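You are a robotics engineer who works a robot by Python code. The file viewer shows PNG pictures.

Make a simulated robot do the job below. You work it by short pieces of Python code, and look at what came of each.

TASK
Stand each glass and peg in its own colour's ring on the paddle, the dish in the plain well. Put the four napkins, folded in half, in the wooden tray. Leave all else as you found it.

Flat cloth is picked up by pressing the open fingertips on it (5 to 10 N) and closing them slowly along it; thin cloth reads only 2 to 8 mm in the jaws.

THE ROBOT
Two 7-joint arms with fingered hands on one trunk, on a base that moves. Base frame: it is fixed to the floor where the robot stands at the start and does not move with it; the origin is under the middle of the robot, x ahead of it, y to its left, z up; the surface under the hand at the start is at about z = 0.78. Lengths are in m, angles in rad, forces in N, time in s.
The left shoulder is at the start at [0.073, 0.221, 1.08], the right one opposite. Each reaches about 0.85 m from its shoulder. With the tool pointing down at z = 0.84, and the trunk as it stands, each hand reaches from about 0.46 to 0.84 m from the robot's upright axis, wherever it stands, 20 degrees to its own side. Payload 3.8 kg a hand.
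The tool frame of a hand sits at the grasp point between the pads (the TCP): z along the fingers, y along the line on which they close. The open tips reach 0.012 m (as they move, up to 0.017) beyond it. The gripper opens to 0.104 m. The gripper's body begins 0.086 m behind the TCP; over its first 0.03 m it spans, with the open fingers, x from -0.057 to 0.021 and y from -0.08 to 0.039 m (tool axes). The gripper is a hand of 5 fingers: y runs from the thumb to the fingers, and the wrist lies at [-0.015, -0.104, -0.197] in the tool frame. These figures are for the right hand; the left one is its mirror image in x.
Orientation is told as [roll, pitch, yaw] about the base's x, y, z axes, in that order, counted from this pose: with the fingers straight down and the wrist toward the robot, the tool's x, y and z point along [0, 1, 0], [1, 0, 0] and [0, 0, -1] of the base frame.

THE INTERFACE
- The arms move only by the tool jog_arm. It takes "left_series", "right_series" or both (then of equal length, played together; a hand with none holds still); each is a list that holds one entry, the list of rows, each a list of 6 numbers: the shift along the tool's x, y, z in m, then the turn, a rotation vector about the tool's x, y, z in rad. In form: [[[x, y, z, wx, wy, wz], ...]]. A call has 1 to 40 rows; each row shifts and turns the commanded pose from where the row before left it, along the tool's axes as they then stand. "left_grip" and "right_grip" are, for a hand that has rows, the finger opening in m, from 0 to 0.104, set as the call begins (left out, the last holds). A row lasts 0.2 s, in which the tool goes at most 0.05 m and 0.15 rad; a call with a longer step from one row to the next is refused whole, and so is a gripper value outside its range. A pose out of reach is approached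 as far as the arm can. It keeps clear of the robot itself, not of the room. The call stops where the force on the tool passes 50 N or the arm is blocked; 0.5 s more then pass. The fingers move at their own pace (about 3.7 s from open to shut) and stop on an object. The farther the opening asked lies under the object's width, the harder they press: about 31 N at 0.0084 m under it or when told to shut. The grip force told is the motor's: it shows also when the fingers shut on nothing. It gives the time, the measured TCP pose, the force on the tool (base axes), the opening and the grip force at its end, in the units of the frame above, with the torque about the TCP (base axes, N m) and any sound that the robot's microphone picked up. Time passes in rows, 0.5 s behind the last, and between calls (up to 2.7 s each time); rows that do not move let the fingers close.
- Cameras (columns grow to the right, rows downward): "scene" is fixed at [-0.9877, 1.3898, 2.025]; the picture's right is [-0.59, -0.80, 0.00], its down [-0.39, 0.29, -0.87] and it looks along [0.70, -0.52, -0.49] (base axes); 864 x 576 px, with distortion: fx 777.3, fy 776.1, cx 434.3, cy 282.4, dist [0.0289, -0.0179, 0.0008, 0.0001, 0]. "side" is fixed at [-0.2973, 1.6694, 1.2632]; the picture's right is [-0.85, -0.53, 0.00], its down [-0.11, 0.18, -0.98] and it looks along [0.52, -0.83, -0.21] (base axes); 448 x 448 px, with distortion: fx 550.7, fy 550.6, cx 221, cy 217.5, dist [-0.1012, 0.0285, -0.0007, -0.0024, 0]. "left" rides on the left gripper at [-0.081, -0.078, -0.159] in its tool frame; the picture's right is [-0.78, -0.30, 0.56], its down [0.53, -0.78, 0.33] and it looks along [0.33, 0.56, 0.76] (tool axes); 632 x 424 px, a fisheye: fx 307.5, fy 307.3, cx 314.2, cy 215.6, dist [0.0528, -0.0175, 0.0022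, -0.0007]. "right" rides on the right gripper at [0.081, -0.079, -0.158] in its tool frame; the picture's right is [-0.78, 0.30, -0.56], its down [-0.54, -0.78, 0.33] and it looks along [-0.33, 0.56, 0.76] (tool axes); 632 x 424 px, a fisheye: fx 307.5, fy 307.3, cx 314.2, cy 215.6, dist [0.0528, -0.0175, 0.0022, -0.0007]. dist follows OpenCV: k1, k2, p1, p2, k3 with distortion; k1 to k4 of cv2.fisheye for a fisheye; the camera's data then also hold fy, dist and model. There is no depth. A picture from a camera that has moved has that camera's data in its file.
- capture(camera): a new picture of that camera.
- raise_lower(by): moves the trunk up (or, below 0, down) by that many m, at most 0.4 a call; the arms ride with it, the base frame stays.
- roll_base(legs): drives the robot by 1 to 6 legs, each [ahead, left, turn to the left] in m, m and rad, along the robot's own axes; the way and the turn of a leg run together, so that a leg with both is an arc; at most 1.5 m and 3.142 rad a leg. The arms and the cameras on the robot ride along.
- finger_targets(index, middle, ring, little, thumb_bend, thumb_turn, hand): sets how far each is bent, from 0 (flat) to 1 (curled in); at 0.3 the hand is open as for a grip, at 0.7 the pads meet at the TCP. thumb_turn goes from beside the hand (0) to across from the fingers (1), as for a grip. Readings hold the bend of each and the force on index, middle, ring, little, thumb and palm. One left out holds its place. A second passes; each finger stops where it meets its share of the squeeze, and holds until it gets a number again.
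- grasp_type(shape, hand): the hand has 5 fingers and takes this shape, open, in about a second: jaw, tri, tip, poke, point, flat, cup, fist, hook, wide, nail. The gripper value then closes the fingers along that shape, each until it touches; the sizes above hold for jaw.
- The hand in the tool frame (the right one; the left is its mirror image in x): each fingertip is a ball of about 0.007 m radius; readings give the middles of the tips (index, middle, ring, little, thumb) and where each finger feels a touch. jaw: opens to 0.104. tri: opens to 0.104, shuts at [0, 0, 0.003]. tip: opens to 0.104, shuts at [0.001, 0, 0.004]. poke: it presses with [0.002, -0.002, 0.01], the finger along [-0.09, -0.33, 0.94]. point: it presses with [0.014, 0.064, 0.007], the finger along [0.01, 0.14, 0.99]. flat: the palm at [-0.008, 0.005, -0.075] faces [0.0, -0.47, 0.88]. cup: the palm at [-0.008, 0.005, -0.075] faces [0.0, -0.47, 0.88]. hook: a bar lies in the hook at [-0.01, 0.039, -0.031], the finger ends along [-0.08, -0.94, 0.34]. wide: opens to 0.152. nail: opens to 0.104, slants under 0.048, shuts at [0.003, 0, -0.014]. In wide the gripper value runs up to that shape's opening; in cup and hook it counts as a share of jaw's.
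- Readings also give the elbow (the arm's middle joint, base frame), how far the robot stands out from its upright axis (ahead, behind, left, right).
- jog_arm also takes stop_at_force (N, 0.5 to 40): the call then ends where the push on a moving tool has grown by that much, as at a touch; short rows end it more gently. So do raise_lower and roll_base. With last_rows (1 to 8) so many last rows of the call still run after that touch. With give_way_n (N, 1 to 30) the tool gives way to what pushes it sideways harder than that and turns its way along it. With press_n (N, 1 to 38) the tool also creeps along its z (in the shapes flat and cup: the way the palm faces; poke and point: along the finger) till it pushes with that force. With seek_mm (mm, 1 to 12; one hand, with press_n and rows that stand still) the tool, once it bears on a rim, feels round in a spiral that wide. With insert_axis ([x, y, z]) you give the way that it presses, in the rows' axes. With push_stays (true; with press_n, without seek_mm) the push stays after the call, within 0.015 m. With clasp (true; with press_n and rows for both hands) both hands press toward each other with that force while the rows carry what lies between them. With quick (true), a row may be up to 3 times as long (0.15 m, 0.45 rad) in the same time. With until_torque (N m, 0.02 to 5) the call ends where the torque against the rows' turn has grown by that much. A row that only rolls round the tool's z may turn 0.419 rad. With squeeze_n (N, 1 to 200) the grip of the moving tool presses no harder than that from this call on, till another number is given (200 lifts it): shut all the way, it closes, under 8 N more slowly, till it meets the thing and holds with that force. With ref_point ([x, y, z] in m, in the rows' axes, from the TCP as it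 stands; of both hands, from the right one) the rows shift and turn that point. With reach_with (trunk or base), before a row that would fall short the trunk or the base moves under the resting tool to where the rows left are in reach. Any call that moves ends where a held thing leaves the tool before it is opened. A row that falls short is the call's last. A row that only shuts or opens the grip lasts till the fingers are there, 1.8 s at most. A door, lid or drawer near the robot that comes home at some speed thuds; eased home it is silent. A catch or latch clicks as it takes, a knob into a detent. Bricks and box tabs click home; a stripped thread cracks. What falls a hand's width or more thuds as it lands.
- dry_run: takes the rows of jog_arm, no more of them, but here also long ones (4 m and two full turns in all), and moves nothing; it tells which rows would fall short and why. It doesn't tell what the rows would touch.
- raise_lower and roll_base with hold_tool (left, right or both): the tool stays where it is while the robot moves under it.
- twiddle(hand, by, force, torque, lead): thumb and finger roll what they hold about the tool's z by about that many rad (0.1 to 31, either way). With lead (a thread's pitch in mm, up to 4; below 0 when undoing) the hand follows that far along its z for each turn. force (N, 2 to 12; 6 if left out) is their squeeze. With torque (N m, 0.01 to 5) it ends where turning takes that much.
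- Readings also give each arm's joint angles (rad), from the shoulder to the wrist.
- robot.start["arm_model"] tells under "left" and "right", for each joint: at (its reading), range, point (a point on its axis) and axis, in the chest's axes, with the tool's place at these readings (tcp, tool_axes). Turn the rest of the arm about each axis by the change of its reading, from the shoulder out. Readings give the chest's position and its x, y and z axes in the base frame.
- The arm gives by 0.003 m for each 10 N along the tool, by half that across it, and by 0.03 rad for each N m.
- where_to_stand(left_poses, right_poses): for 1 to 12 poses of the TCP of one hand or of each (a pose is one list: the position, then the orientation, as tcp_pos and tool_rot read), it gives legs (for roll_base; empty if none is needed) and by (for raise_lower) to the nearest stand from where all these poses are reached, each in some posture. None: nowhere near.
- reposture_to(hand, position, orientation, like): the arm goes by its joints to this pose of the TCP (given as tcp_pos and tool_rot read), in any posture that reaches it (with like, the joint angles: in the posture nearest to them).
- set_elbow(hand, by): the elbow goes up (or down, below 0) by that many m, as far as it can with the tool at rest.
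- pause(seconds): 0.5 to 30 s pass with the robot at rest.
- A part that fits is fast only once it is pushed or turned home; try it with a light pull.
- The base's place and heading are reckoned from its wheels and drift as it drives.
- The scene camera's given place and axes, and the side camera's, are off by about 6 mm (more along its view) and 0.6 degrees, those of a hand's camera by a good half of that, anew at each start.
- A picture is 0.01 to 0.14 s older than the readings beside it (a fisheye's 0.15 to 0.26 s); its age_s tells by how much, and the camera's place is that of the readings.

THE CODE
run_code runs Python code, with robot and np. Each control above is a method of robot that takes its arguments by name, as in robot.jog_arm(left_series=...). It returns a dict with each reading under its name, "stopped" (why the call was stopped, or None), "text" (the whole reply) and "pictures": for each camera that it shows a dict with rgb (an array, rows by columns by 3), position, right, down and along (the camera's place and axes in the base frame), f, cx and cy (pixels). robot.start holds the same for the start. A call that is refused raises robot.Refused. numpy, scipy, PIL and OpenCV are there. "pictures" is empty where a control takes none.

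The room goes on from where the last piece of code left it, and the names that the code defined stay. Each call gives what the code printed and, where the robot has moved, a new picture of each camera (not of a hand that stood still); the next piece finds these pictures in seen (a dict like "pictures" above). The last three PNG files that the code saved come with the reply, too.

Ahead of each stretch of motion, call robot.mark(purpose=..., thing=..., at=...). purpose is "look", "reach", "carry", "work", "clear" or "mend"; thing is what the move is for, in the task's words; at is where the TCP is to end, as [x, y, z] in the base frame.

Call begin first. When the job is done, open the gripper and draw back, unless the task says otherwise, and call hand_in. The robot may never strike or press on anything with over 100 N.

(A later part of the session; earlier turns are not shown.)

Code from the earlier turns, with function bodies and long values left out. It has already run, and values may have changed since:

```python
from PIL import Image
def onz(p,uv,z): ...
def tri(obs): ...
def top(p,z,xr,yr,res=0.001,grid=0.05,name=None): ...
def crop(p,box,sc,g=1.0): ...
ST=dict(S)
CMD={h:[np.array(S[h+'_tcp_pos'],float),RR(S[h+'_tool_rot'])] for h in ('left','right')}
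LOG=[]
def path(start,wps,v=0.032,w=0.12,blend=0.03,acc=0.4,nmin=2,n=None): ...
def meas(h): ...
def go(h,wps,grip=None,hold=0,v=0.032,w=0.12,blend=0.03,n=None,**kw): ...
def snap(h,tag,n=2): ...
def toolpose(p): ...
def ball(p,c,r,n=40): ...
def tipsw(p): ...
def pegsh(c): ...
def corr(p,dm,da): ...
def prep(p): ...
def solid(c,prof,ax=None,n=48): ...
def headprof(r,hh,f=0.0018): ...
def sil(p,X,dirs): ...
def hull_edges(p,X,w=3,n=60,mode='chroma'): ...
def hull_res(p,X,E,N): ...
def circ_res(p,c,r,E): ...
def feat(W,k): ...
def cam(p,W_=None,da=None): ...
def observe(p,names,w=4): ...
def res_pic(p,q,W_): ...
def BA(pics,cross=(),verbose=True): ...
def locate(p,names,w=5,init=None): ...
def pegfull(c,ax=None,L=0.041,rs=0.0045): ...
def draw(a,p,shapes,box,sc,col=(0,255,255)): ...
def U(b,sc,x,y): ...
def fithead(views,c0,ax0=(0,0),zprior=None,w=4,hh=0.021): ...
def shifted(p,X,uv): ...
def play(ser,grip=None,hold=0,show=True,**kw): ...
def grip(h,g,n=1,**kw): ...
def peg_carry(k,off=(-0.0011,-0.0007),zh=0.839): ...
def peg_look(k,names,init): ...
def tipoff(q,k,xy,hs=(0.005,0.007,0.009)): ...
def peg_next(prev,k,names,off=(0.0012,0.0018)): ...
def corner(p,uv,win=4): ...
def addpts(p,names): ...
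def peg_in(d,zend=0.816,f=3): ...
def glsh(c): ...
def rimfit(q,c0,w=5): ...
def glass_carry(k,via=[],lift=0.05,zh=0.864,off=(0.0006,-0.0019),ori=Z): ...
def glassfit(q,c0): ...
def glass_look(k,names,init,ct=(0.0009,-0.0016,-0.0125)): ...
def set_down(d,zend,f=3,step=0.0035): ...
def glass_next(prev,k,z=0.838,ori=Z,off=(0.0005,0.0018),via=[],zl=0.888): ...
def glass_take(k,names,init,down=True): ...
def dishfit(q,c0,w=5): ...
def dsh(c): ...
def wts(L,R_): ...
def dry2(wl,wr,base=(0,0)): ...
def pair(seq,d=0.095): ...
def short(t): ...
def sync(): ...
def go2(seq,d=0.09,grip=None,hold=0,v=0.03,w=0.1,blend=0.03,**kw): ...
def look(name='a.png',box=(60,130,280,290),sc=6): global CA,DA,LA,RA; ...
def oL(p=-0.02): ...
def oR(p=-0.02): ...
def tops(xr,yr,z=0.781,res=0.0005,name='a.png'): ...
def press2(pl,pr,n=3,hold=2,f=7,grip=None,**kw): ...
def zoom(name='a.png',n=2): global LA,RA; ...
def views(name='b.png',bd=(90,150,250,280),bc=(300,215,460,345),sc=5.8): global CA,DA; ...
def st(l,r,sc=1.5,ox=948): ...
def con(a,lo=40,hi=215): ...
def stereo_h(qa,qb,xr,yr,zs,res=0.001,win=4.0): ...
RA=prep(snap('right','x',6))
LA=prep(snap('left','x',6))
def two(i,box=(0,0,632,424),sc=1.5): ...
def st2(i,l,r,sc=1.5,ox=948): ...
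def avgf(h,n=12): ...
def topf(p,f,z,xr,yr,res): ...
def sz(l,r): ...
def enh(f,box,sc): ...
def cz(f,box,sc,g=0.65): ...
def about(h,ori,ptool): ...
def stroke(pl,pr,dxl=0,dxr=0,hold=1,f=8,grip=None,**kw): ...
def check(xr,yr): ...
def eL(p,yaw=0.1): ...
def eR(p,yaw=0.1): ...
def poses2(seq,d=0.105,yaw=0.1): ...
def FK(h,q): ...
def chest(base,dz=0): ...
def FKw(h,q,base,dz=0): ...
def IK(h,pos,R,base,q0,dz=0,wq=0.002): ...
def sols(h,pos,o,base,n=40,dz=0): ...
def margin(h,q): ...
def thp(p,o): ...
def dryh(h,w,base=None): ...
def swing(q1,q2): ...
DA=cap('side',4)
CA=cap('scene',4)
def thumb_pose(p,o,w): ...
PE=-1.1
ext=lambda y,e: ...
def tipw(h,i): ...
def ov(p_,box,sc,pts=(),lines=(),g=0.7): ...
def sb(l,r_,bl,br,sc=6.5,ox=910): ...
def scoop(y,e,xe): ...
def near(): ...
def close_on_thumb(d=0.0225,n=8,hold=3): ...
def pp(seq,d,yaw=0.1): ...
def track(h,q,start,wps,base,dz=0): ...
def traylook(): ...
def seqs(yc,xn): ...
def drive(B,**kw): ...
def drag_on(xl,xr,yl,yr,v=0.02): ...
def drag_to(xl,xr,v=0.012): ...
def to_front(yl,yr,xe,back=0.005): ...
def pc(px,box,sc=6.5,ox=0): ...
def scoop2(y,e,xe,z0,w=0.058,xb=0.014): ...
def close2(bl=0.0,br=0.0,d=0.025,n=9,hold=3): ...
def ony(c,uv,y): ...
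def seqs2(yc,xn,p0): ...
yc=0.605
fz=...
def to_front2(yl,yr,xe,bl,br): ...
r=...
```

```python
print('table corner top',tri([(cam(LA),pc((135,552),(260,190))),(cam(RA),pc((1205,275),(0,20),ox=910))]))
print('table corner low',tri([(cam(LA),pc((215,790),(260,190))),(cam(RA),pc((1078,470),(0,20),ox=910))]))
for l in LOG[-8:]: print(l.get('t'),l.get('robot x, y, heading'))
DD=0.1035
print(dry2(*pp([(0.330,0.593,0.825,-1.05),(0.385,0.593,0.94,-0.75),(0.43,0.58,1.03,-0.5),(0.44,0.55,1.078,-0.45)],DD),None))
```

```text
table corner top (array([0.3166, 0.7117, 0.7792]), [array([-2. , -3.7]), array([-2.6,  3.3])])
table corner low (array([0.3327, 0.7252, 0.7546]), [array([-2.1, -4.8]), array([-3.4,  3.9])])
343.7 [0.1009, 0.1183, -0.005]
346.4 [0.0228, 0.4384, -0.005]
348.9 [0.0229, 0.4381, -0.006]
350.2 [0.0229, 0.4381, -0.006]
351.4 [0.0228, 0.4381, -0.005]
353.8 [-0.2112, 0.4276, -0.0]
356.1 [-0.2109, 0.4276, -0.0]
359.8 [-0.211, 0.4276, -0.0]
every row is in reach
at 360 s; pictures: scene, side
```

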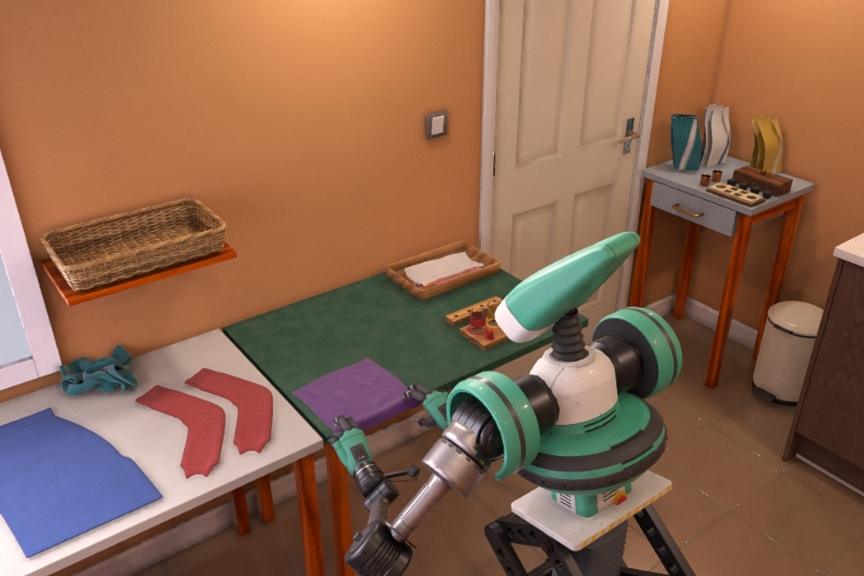

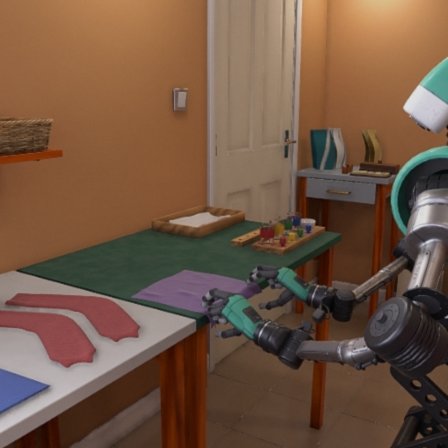

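```python
cR=cam(RA)
def ony2(c,uv,y):
    a=onz(c,uv,0.70);b=onz(c,uv,0.85);t=(y-a[1])/(b[1]-a[1]);return a+t*(b-a)
print('green top',ony2(cR,pc((1205,275),(0,20),ox=910),0.7355),'low',ony2(cR,pc((1078,470),(0,20),ox=910),0.7355))
print('white tbl top',ony2(cR,pc((1130,228),(0,20),ox=910),0.747),'low',ony2(cR,pc((1018,400),(0,20),ox=910),0.747))
print(RA['position'])
```

```text
green top [0.3437 0.7355 0.7835] low [0.3452 0.7355 0.7573]
white tbl top [0.3396 0.747  0.7825] low [0.341  0.747  0.7595]
[0.1418 0.5538 0.7716]
at 360 s; pictures: none, as the robot has not moved
```

```python
w=0.056
sl=[(thumb_pose(p_,eL(PE),w),eL(PE)) for p_ in ([0.320,0.694,0.735],[0.333,0.694,0.737],[0.334,0.694,0.746],[0.332,0.694,0.757],[0.328,0.694,0.768],[0.3245,0.694,0.777])]
sr=[(thumb_pose(p_,eR(PE),w),eR(PE)) for p_ in ([0.320,0.488,0.737],[0.332,0.488,0.742],[0.334,0.488,0.748],[0.333,0.488,0.758],[0.3325,0.488,0.768],[0.332,0.488,0.778])]
r=go2((sl,sr),v=0.008,blend=0.004,hold=1)
print(tipw('left',4),tipw('right',4))
near()
```

```text
left t 362.1 pos [0.3376, 0.693, 0.8094] rot [-0.002, -1.099, -0.107] F [0.5, -0.1, 0.4] T [0.01, 0.06, -0.01] w 0.0557 gf 0.0 ff [0.0, 0.0, 0.0, 0.0, 0.0, 0.0]
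right t 362.1 pos [0.344, 0.4892, 0.8107] rot [-0.002, -1.101, 0.099] F [-3.2, 0.0, -2.3] T [0.03, 0.1, -0.01] w 0.0571 gf 0.1 ff [0.0, 0.0, 0.0, 0.0, 3.7, 0.1]
   err mm [-0.   0.3 -0.2] rot [-0.001  0.001 -0.009]
   err mm [-1.1 -0.1  0.1] rot [-0.001 -0.001 -0.003]
[0.3243 0.6951 0.7756] [0.3295 0.4875 0.7753]
at 362 s; pictures: scene, right, left, side, a.png, b.png, c.png
```

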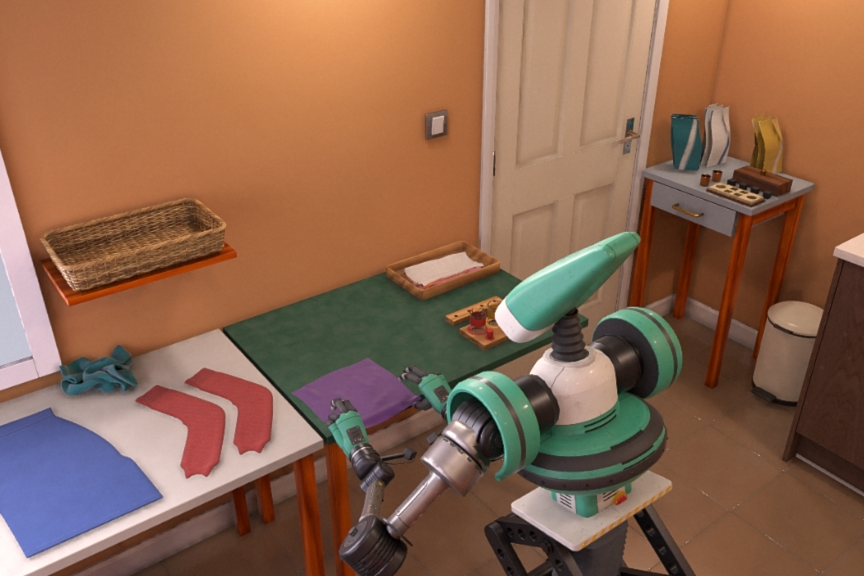

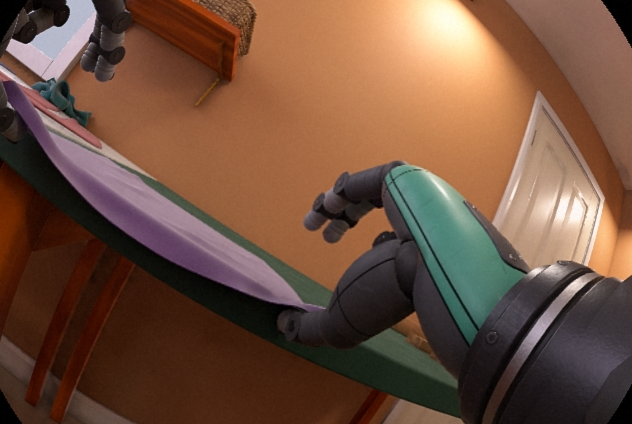

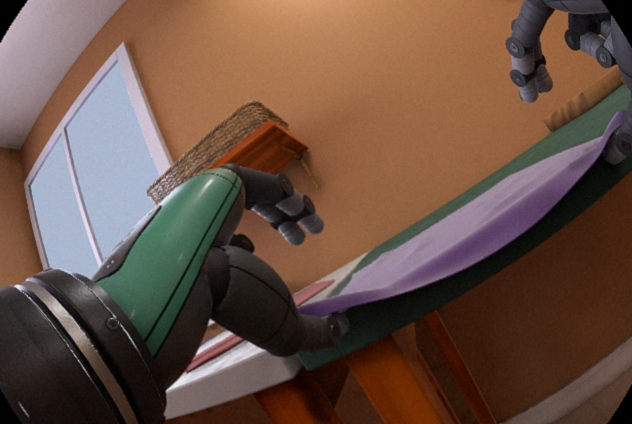

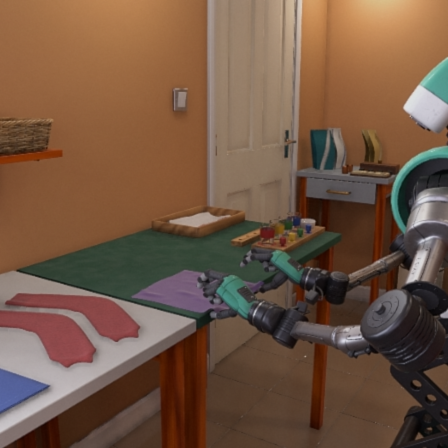

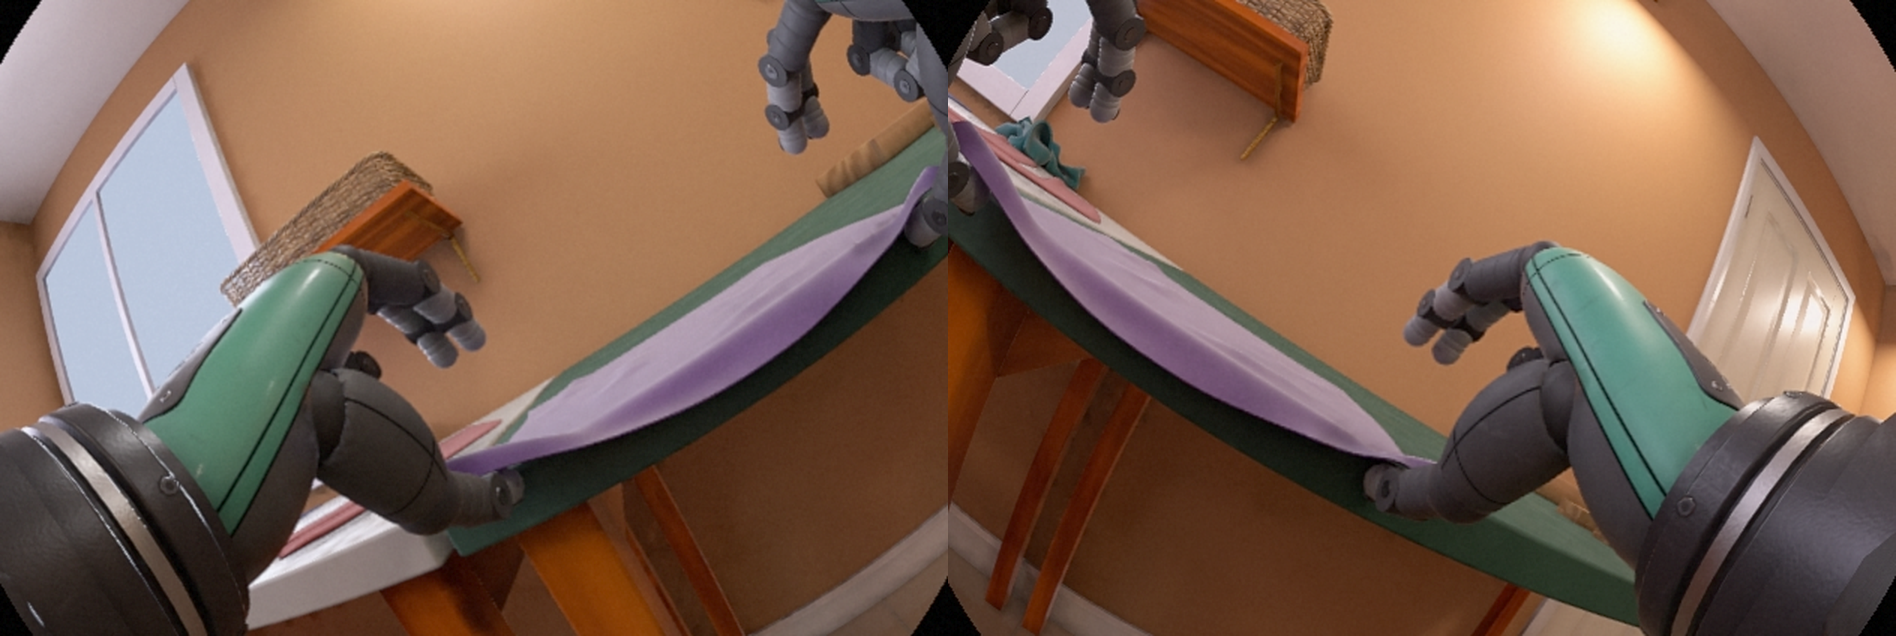

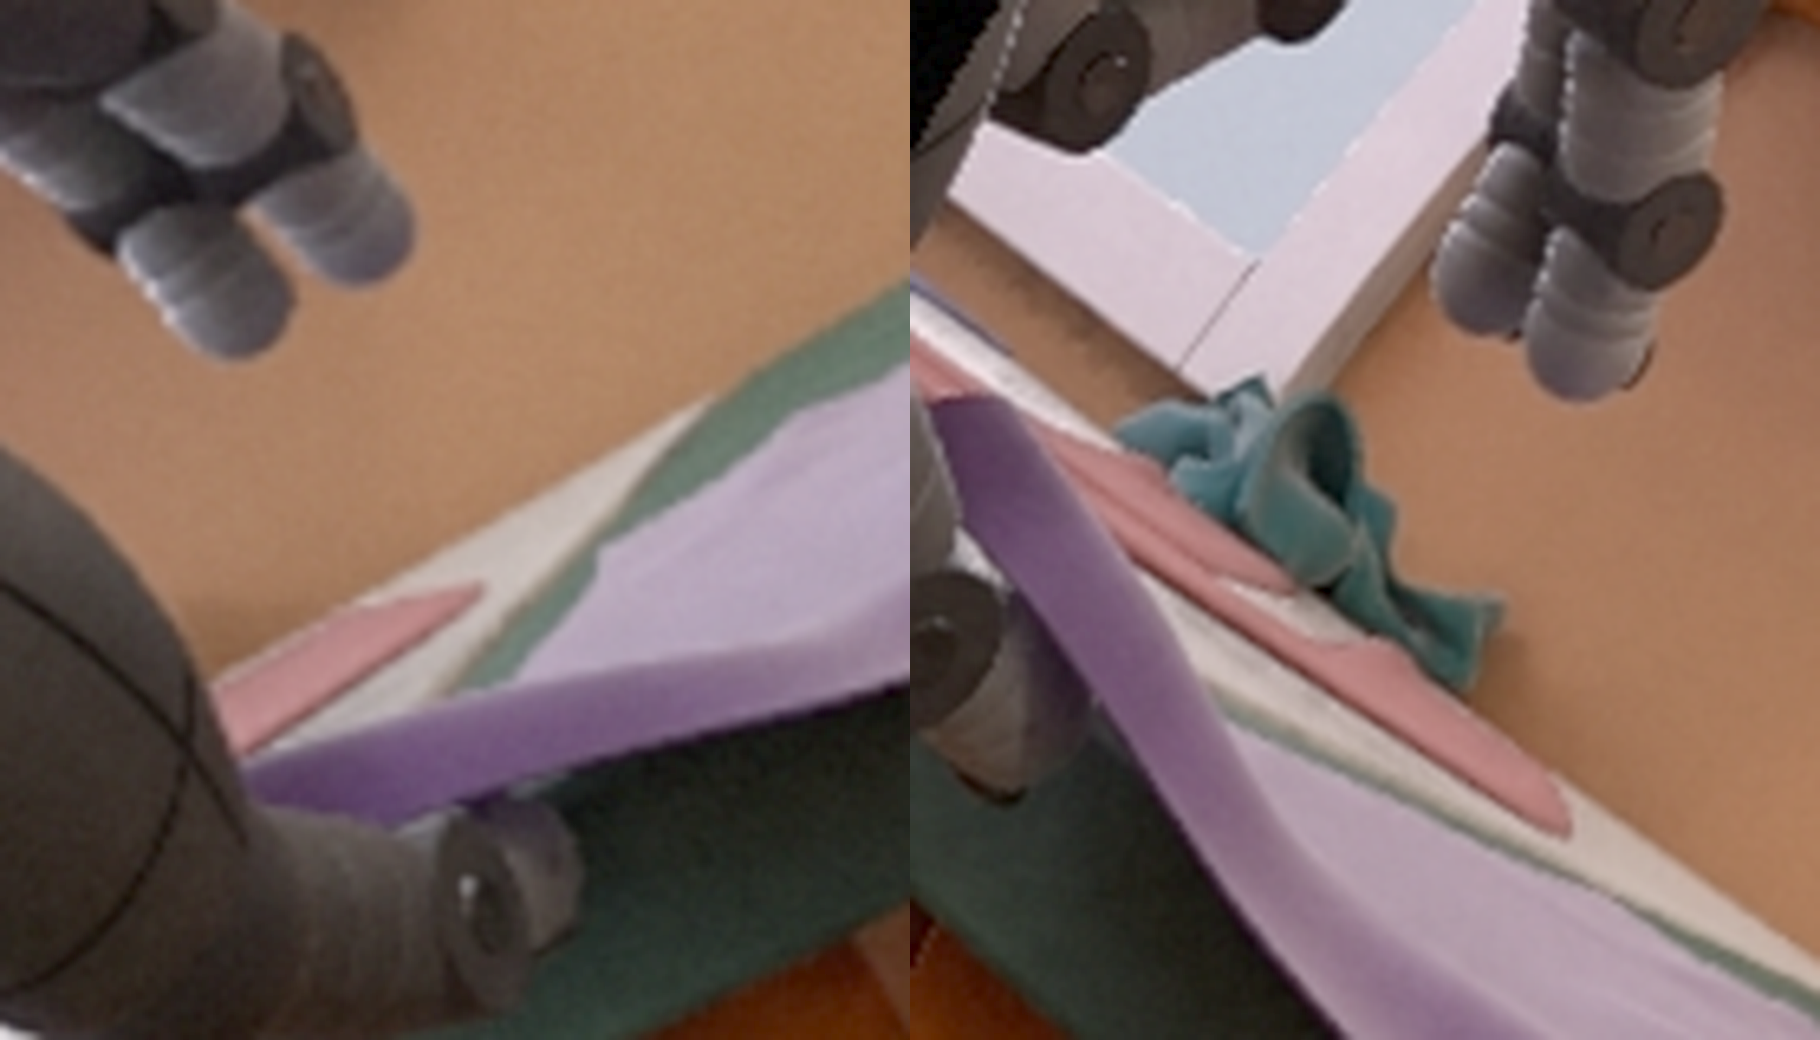

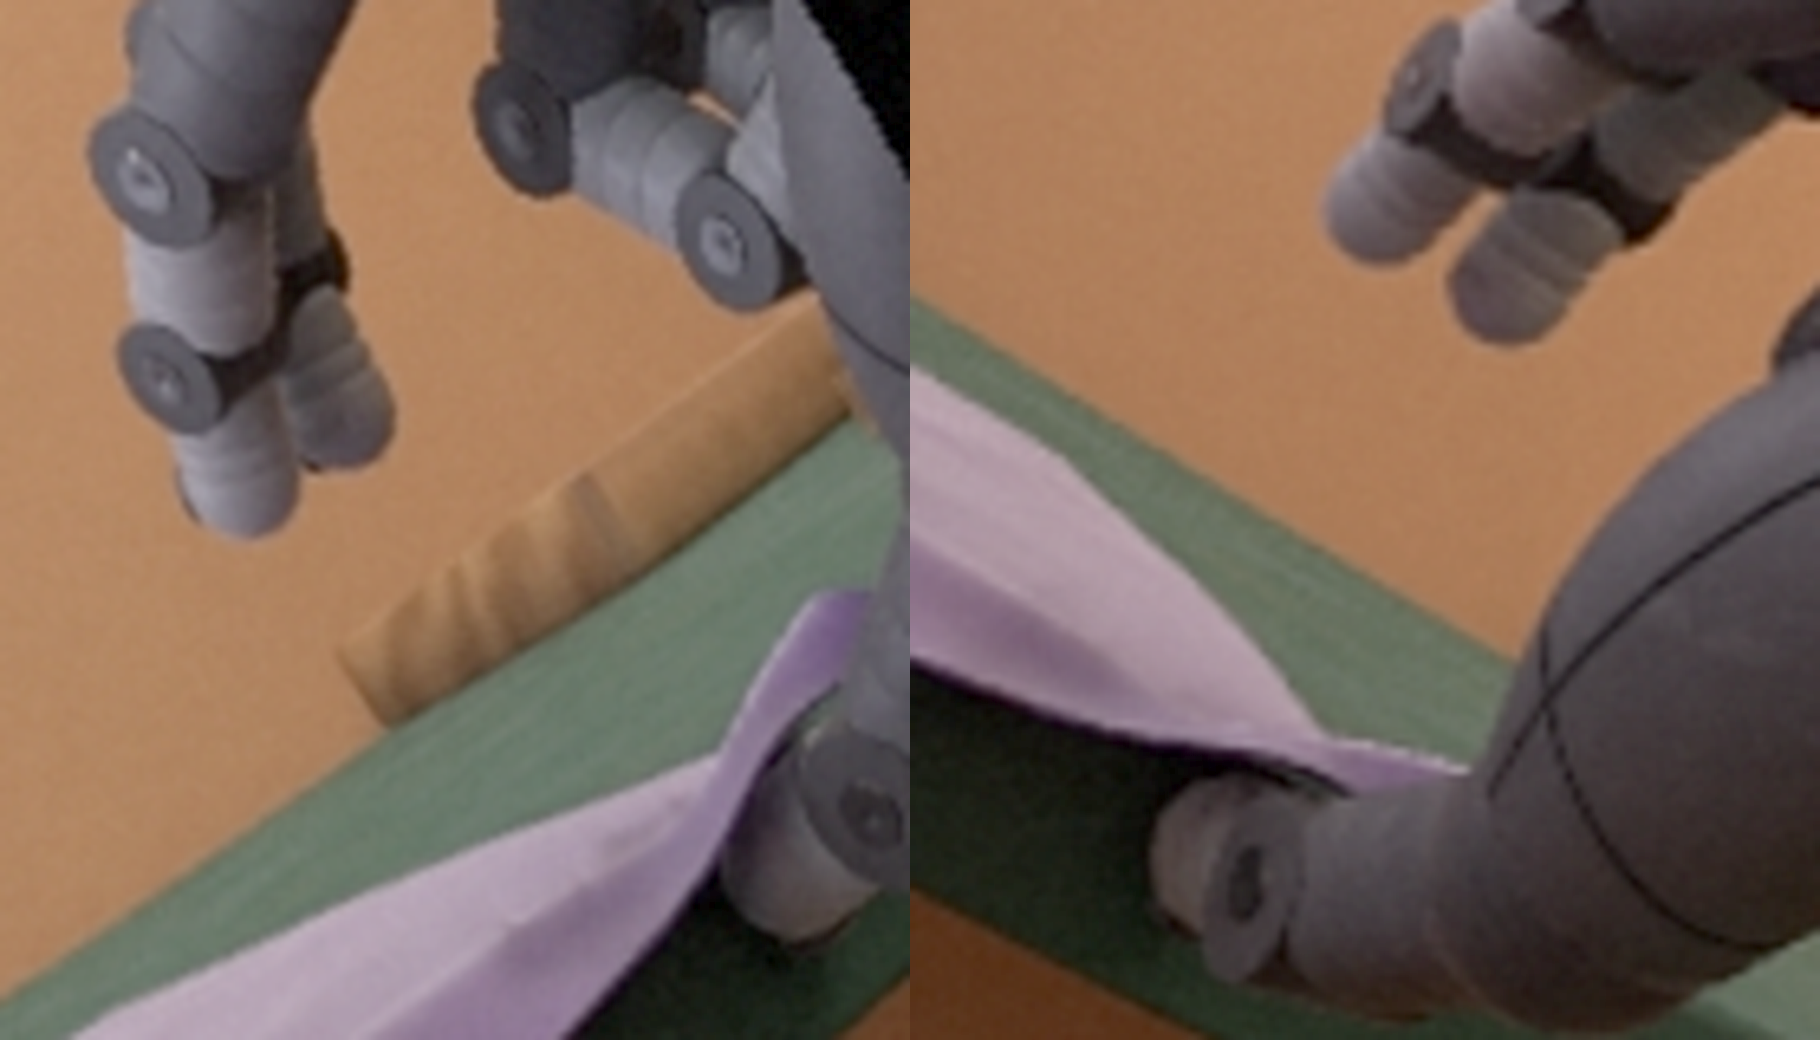

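```python
r=close2(0.003,0.0035,d=0.0235)
near()
```

```text
left t 365.1 pos [0.3236, 0.6937, 0.7885] rot [-0.002, -1.099, -0.105] F [0.3, -0.2, 0.1] T [0.0, 0.02, -0.05] w 0.0 gf 10.9 ff [0.0, 0.0, 0.0, 0.0, 0.0, 0.0]
right t 365.1 pos [0.3302, 0.4891, 0.7904] rot [-0.002, -1.105, 0.101] F [-5.0, -3.6, -2.3] T [-0.02, 0.19, -0.06] w 0.0 gf 20.0 ff [0.0, 0.0, 0.0, 0.0, 3.1, 0.0]
   err mm [-0.4 -0.  -0.1] rot [-0.001  0.001 -0.007]
   err mm [-0.8  0.8  0.8] rot [-0.    -0.005 -0.001]
   left tips [[-0.0095, 0.0024, 0.0044], [0.0093, 0.0049, 0.005], [0.0007, -0.0085, 0.0048]] None [0.3241 0.6943 0.7787]
   right tips [[0.007, 0.0025, 0.004], [-0.009, 0.0034, 0.0053], [0.0001, -0.0082, 0.0043]] [None, None, None, None, [-0.0046, -0.0077, 0.0102]] [0.3303 0.4892 0.7811]
at 368 s; pictures: scene, right, left, side, a.png, b.png, c.png
```

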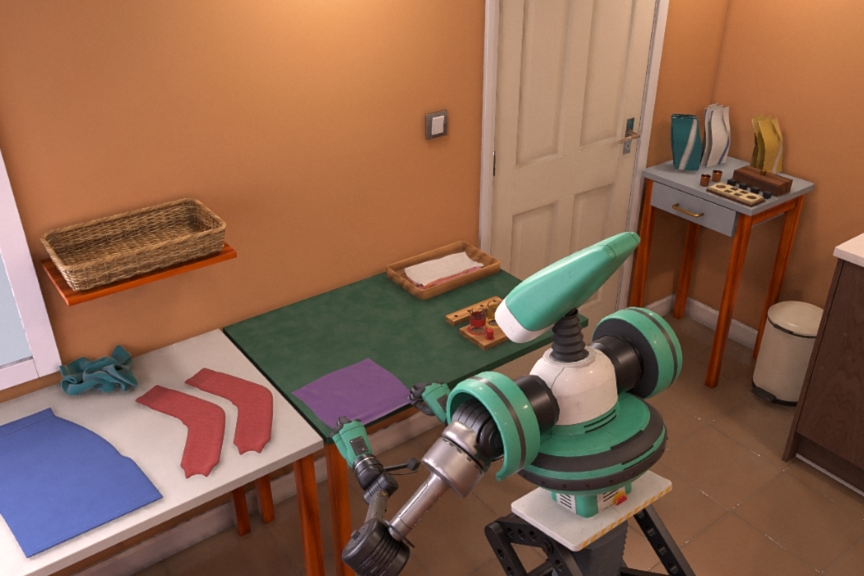

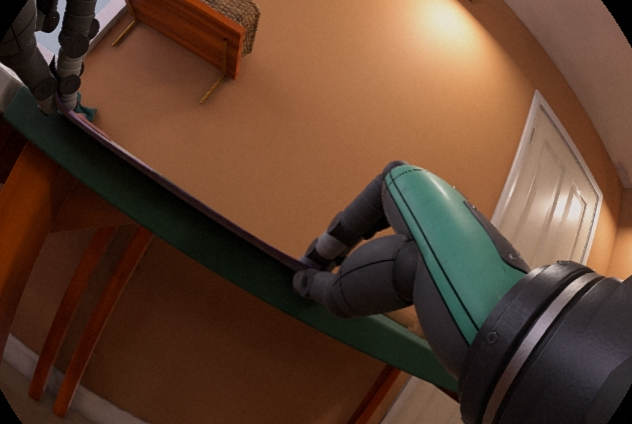

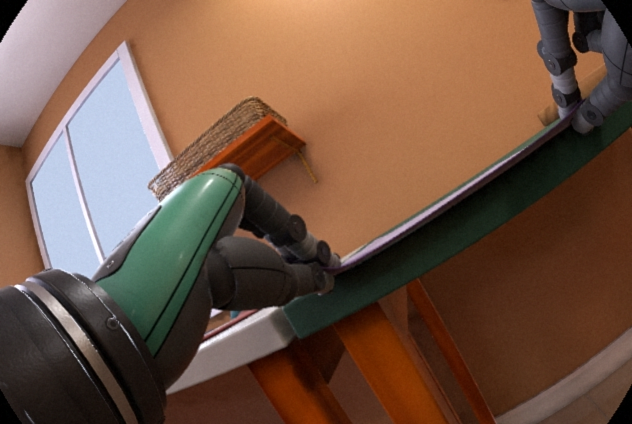

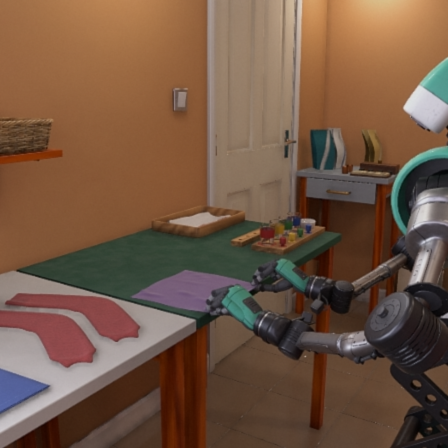

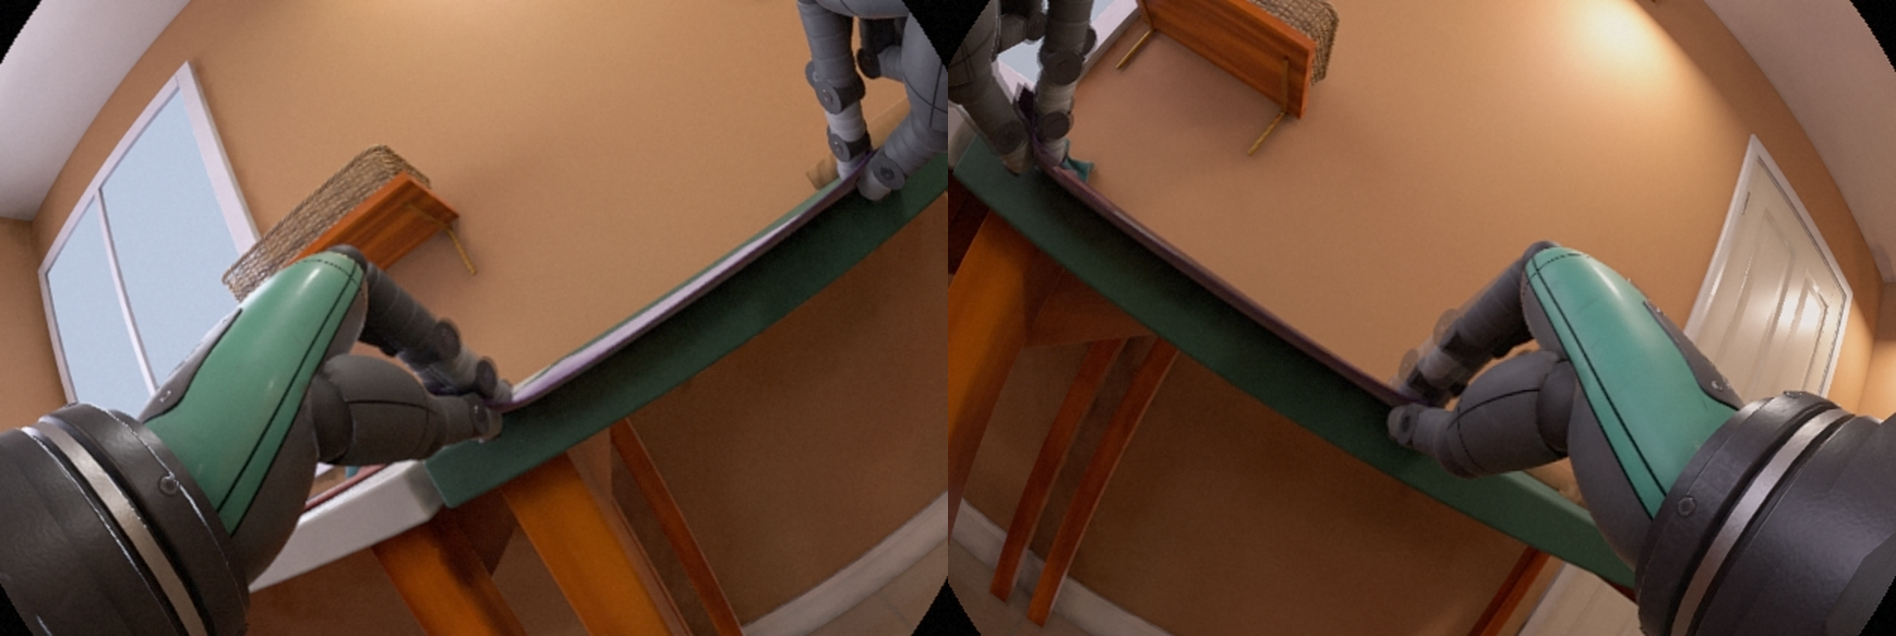

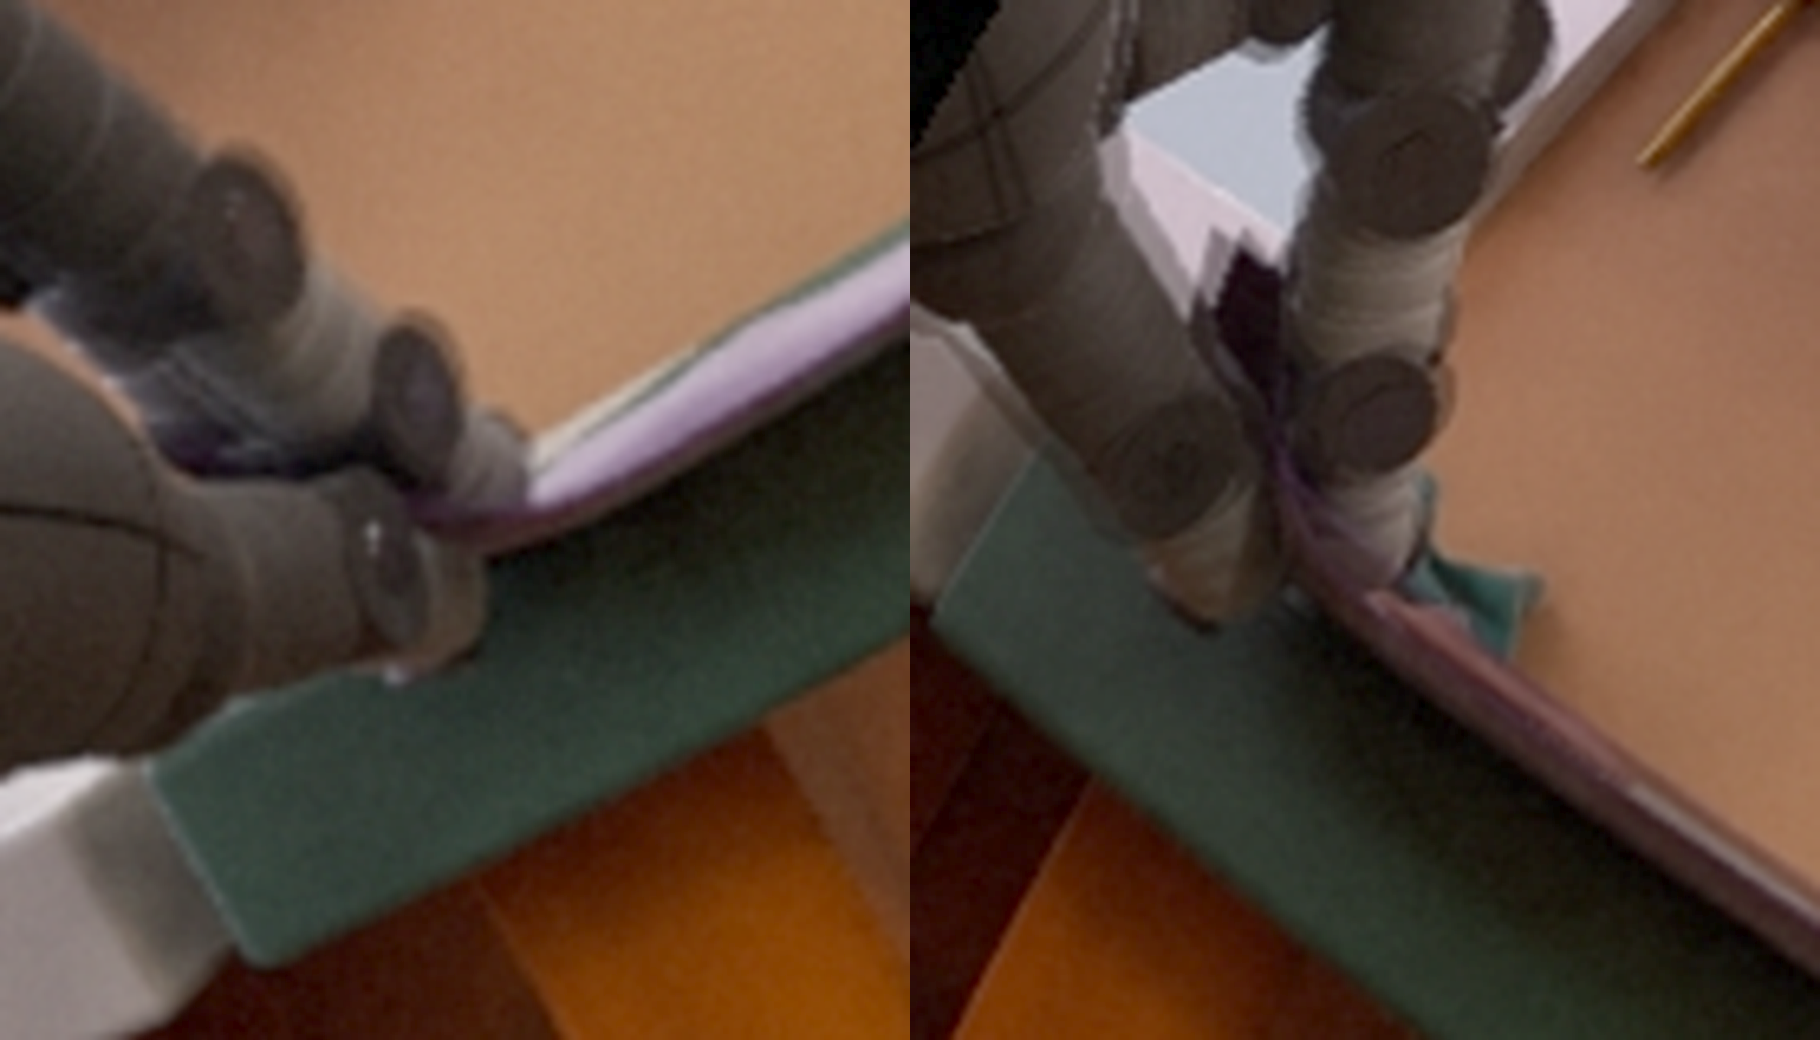

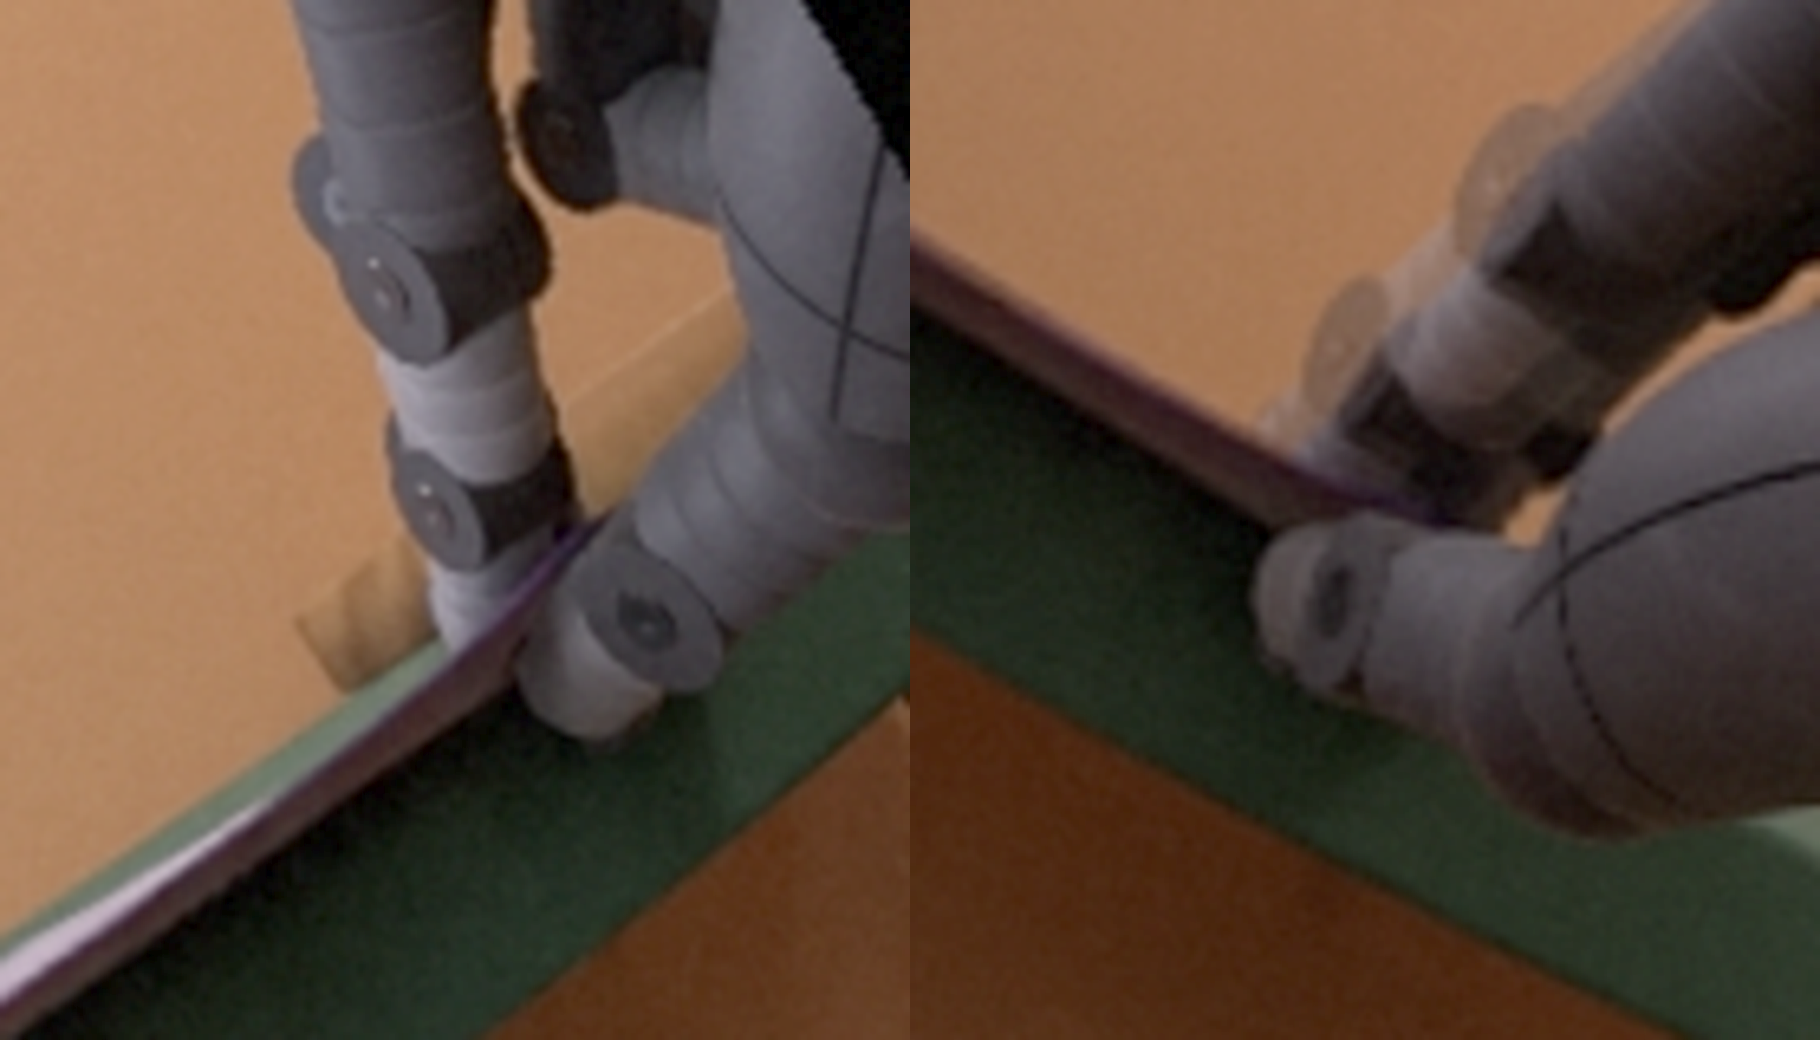

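```python
near()
Image.fromarray(np.hstack([crop(LA,(540,70,620,150),11,0.6),crop(RA,(275,225,355,305),11,0.6)])).save('a.png')
```

```text
at 374 s; pictures: b.png, c.png, a.png
```

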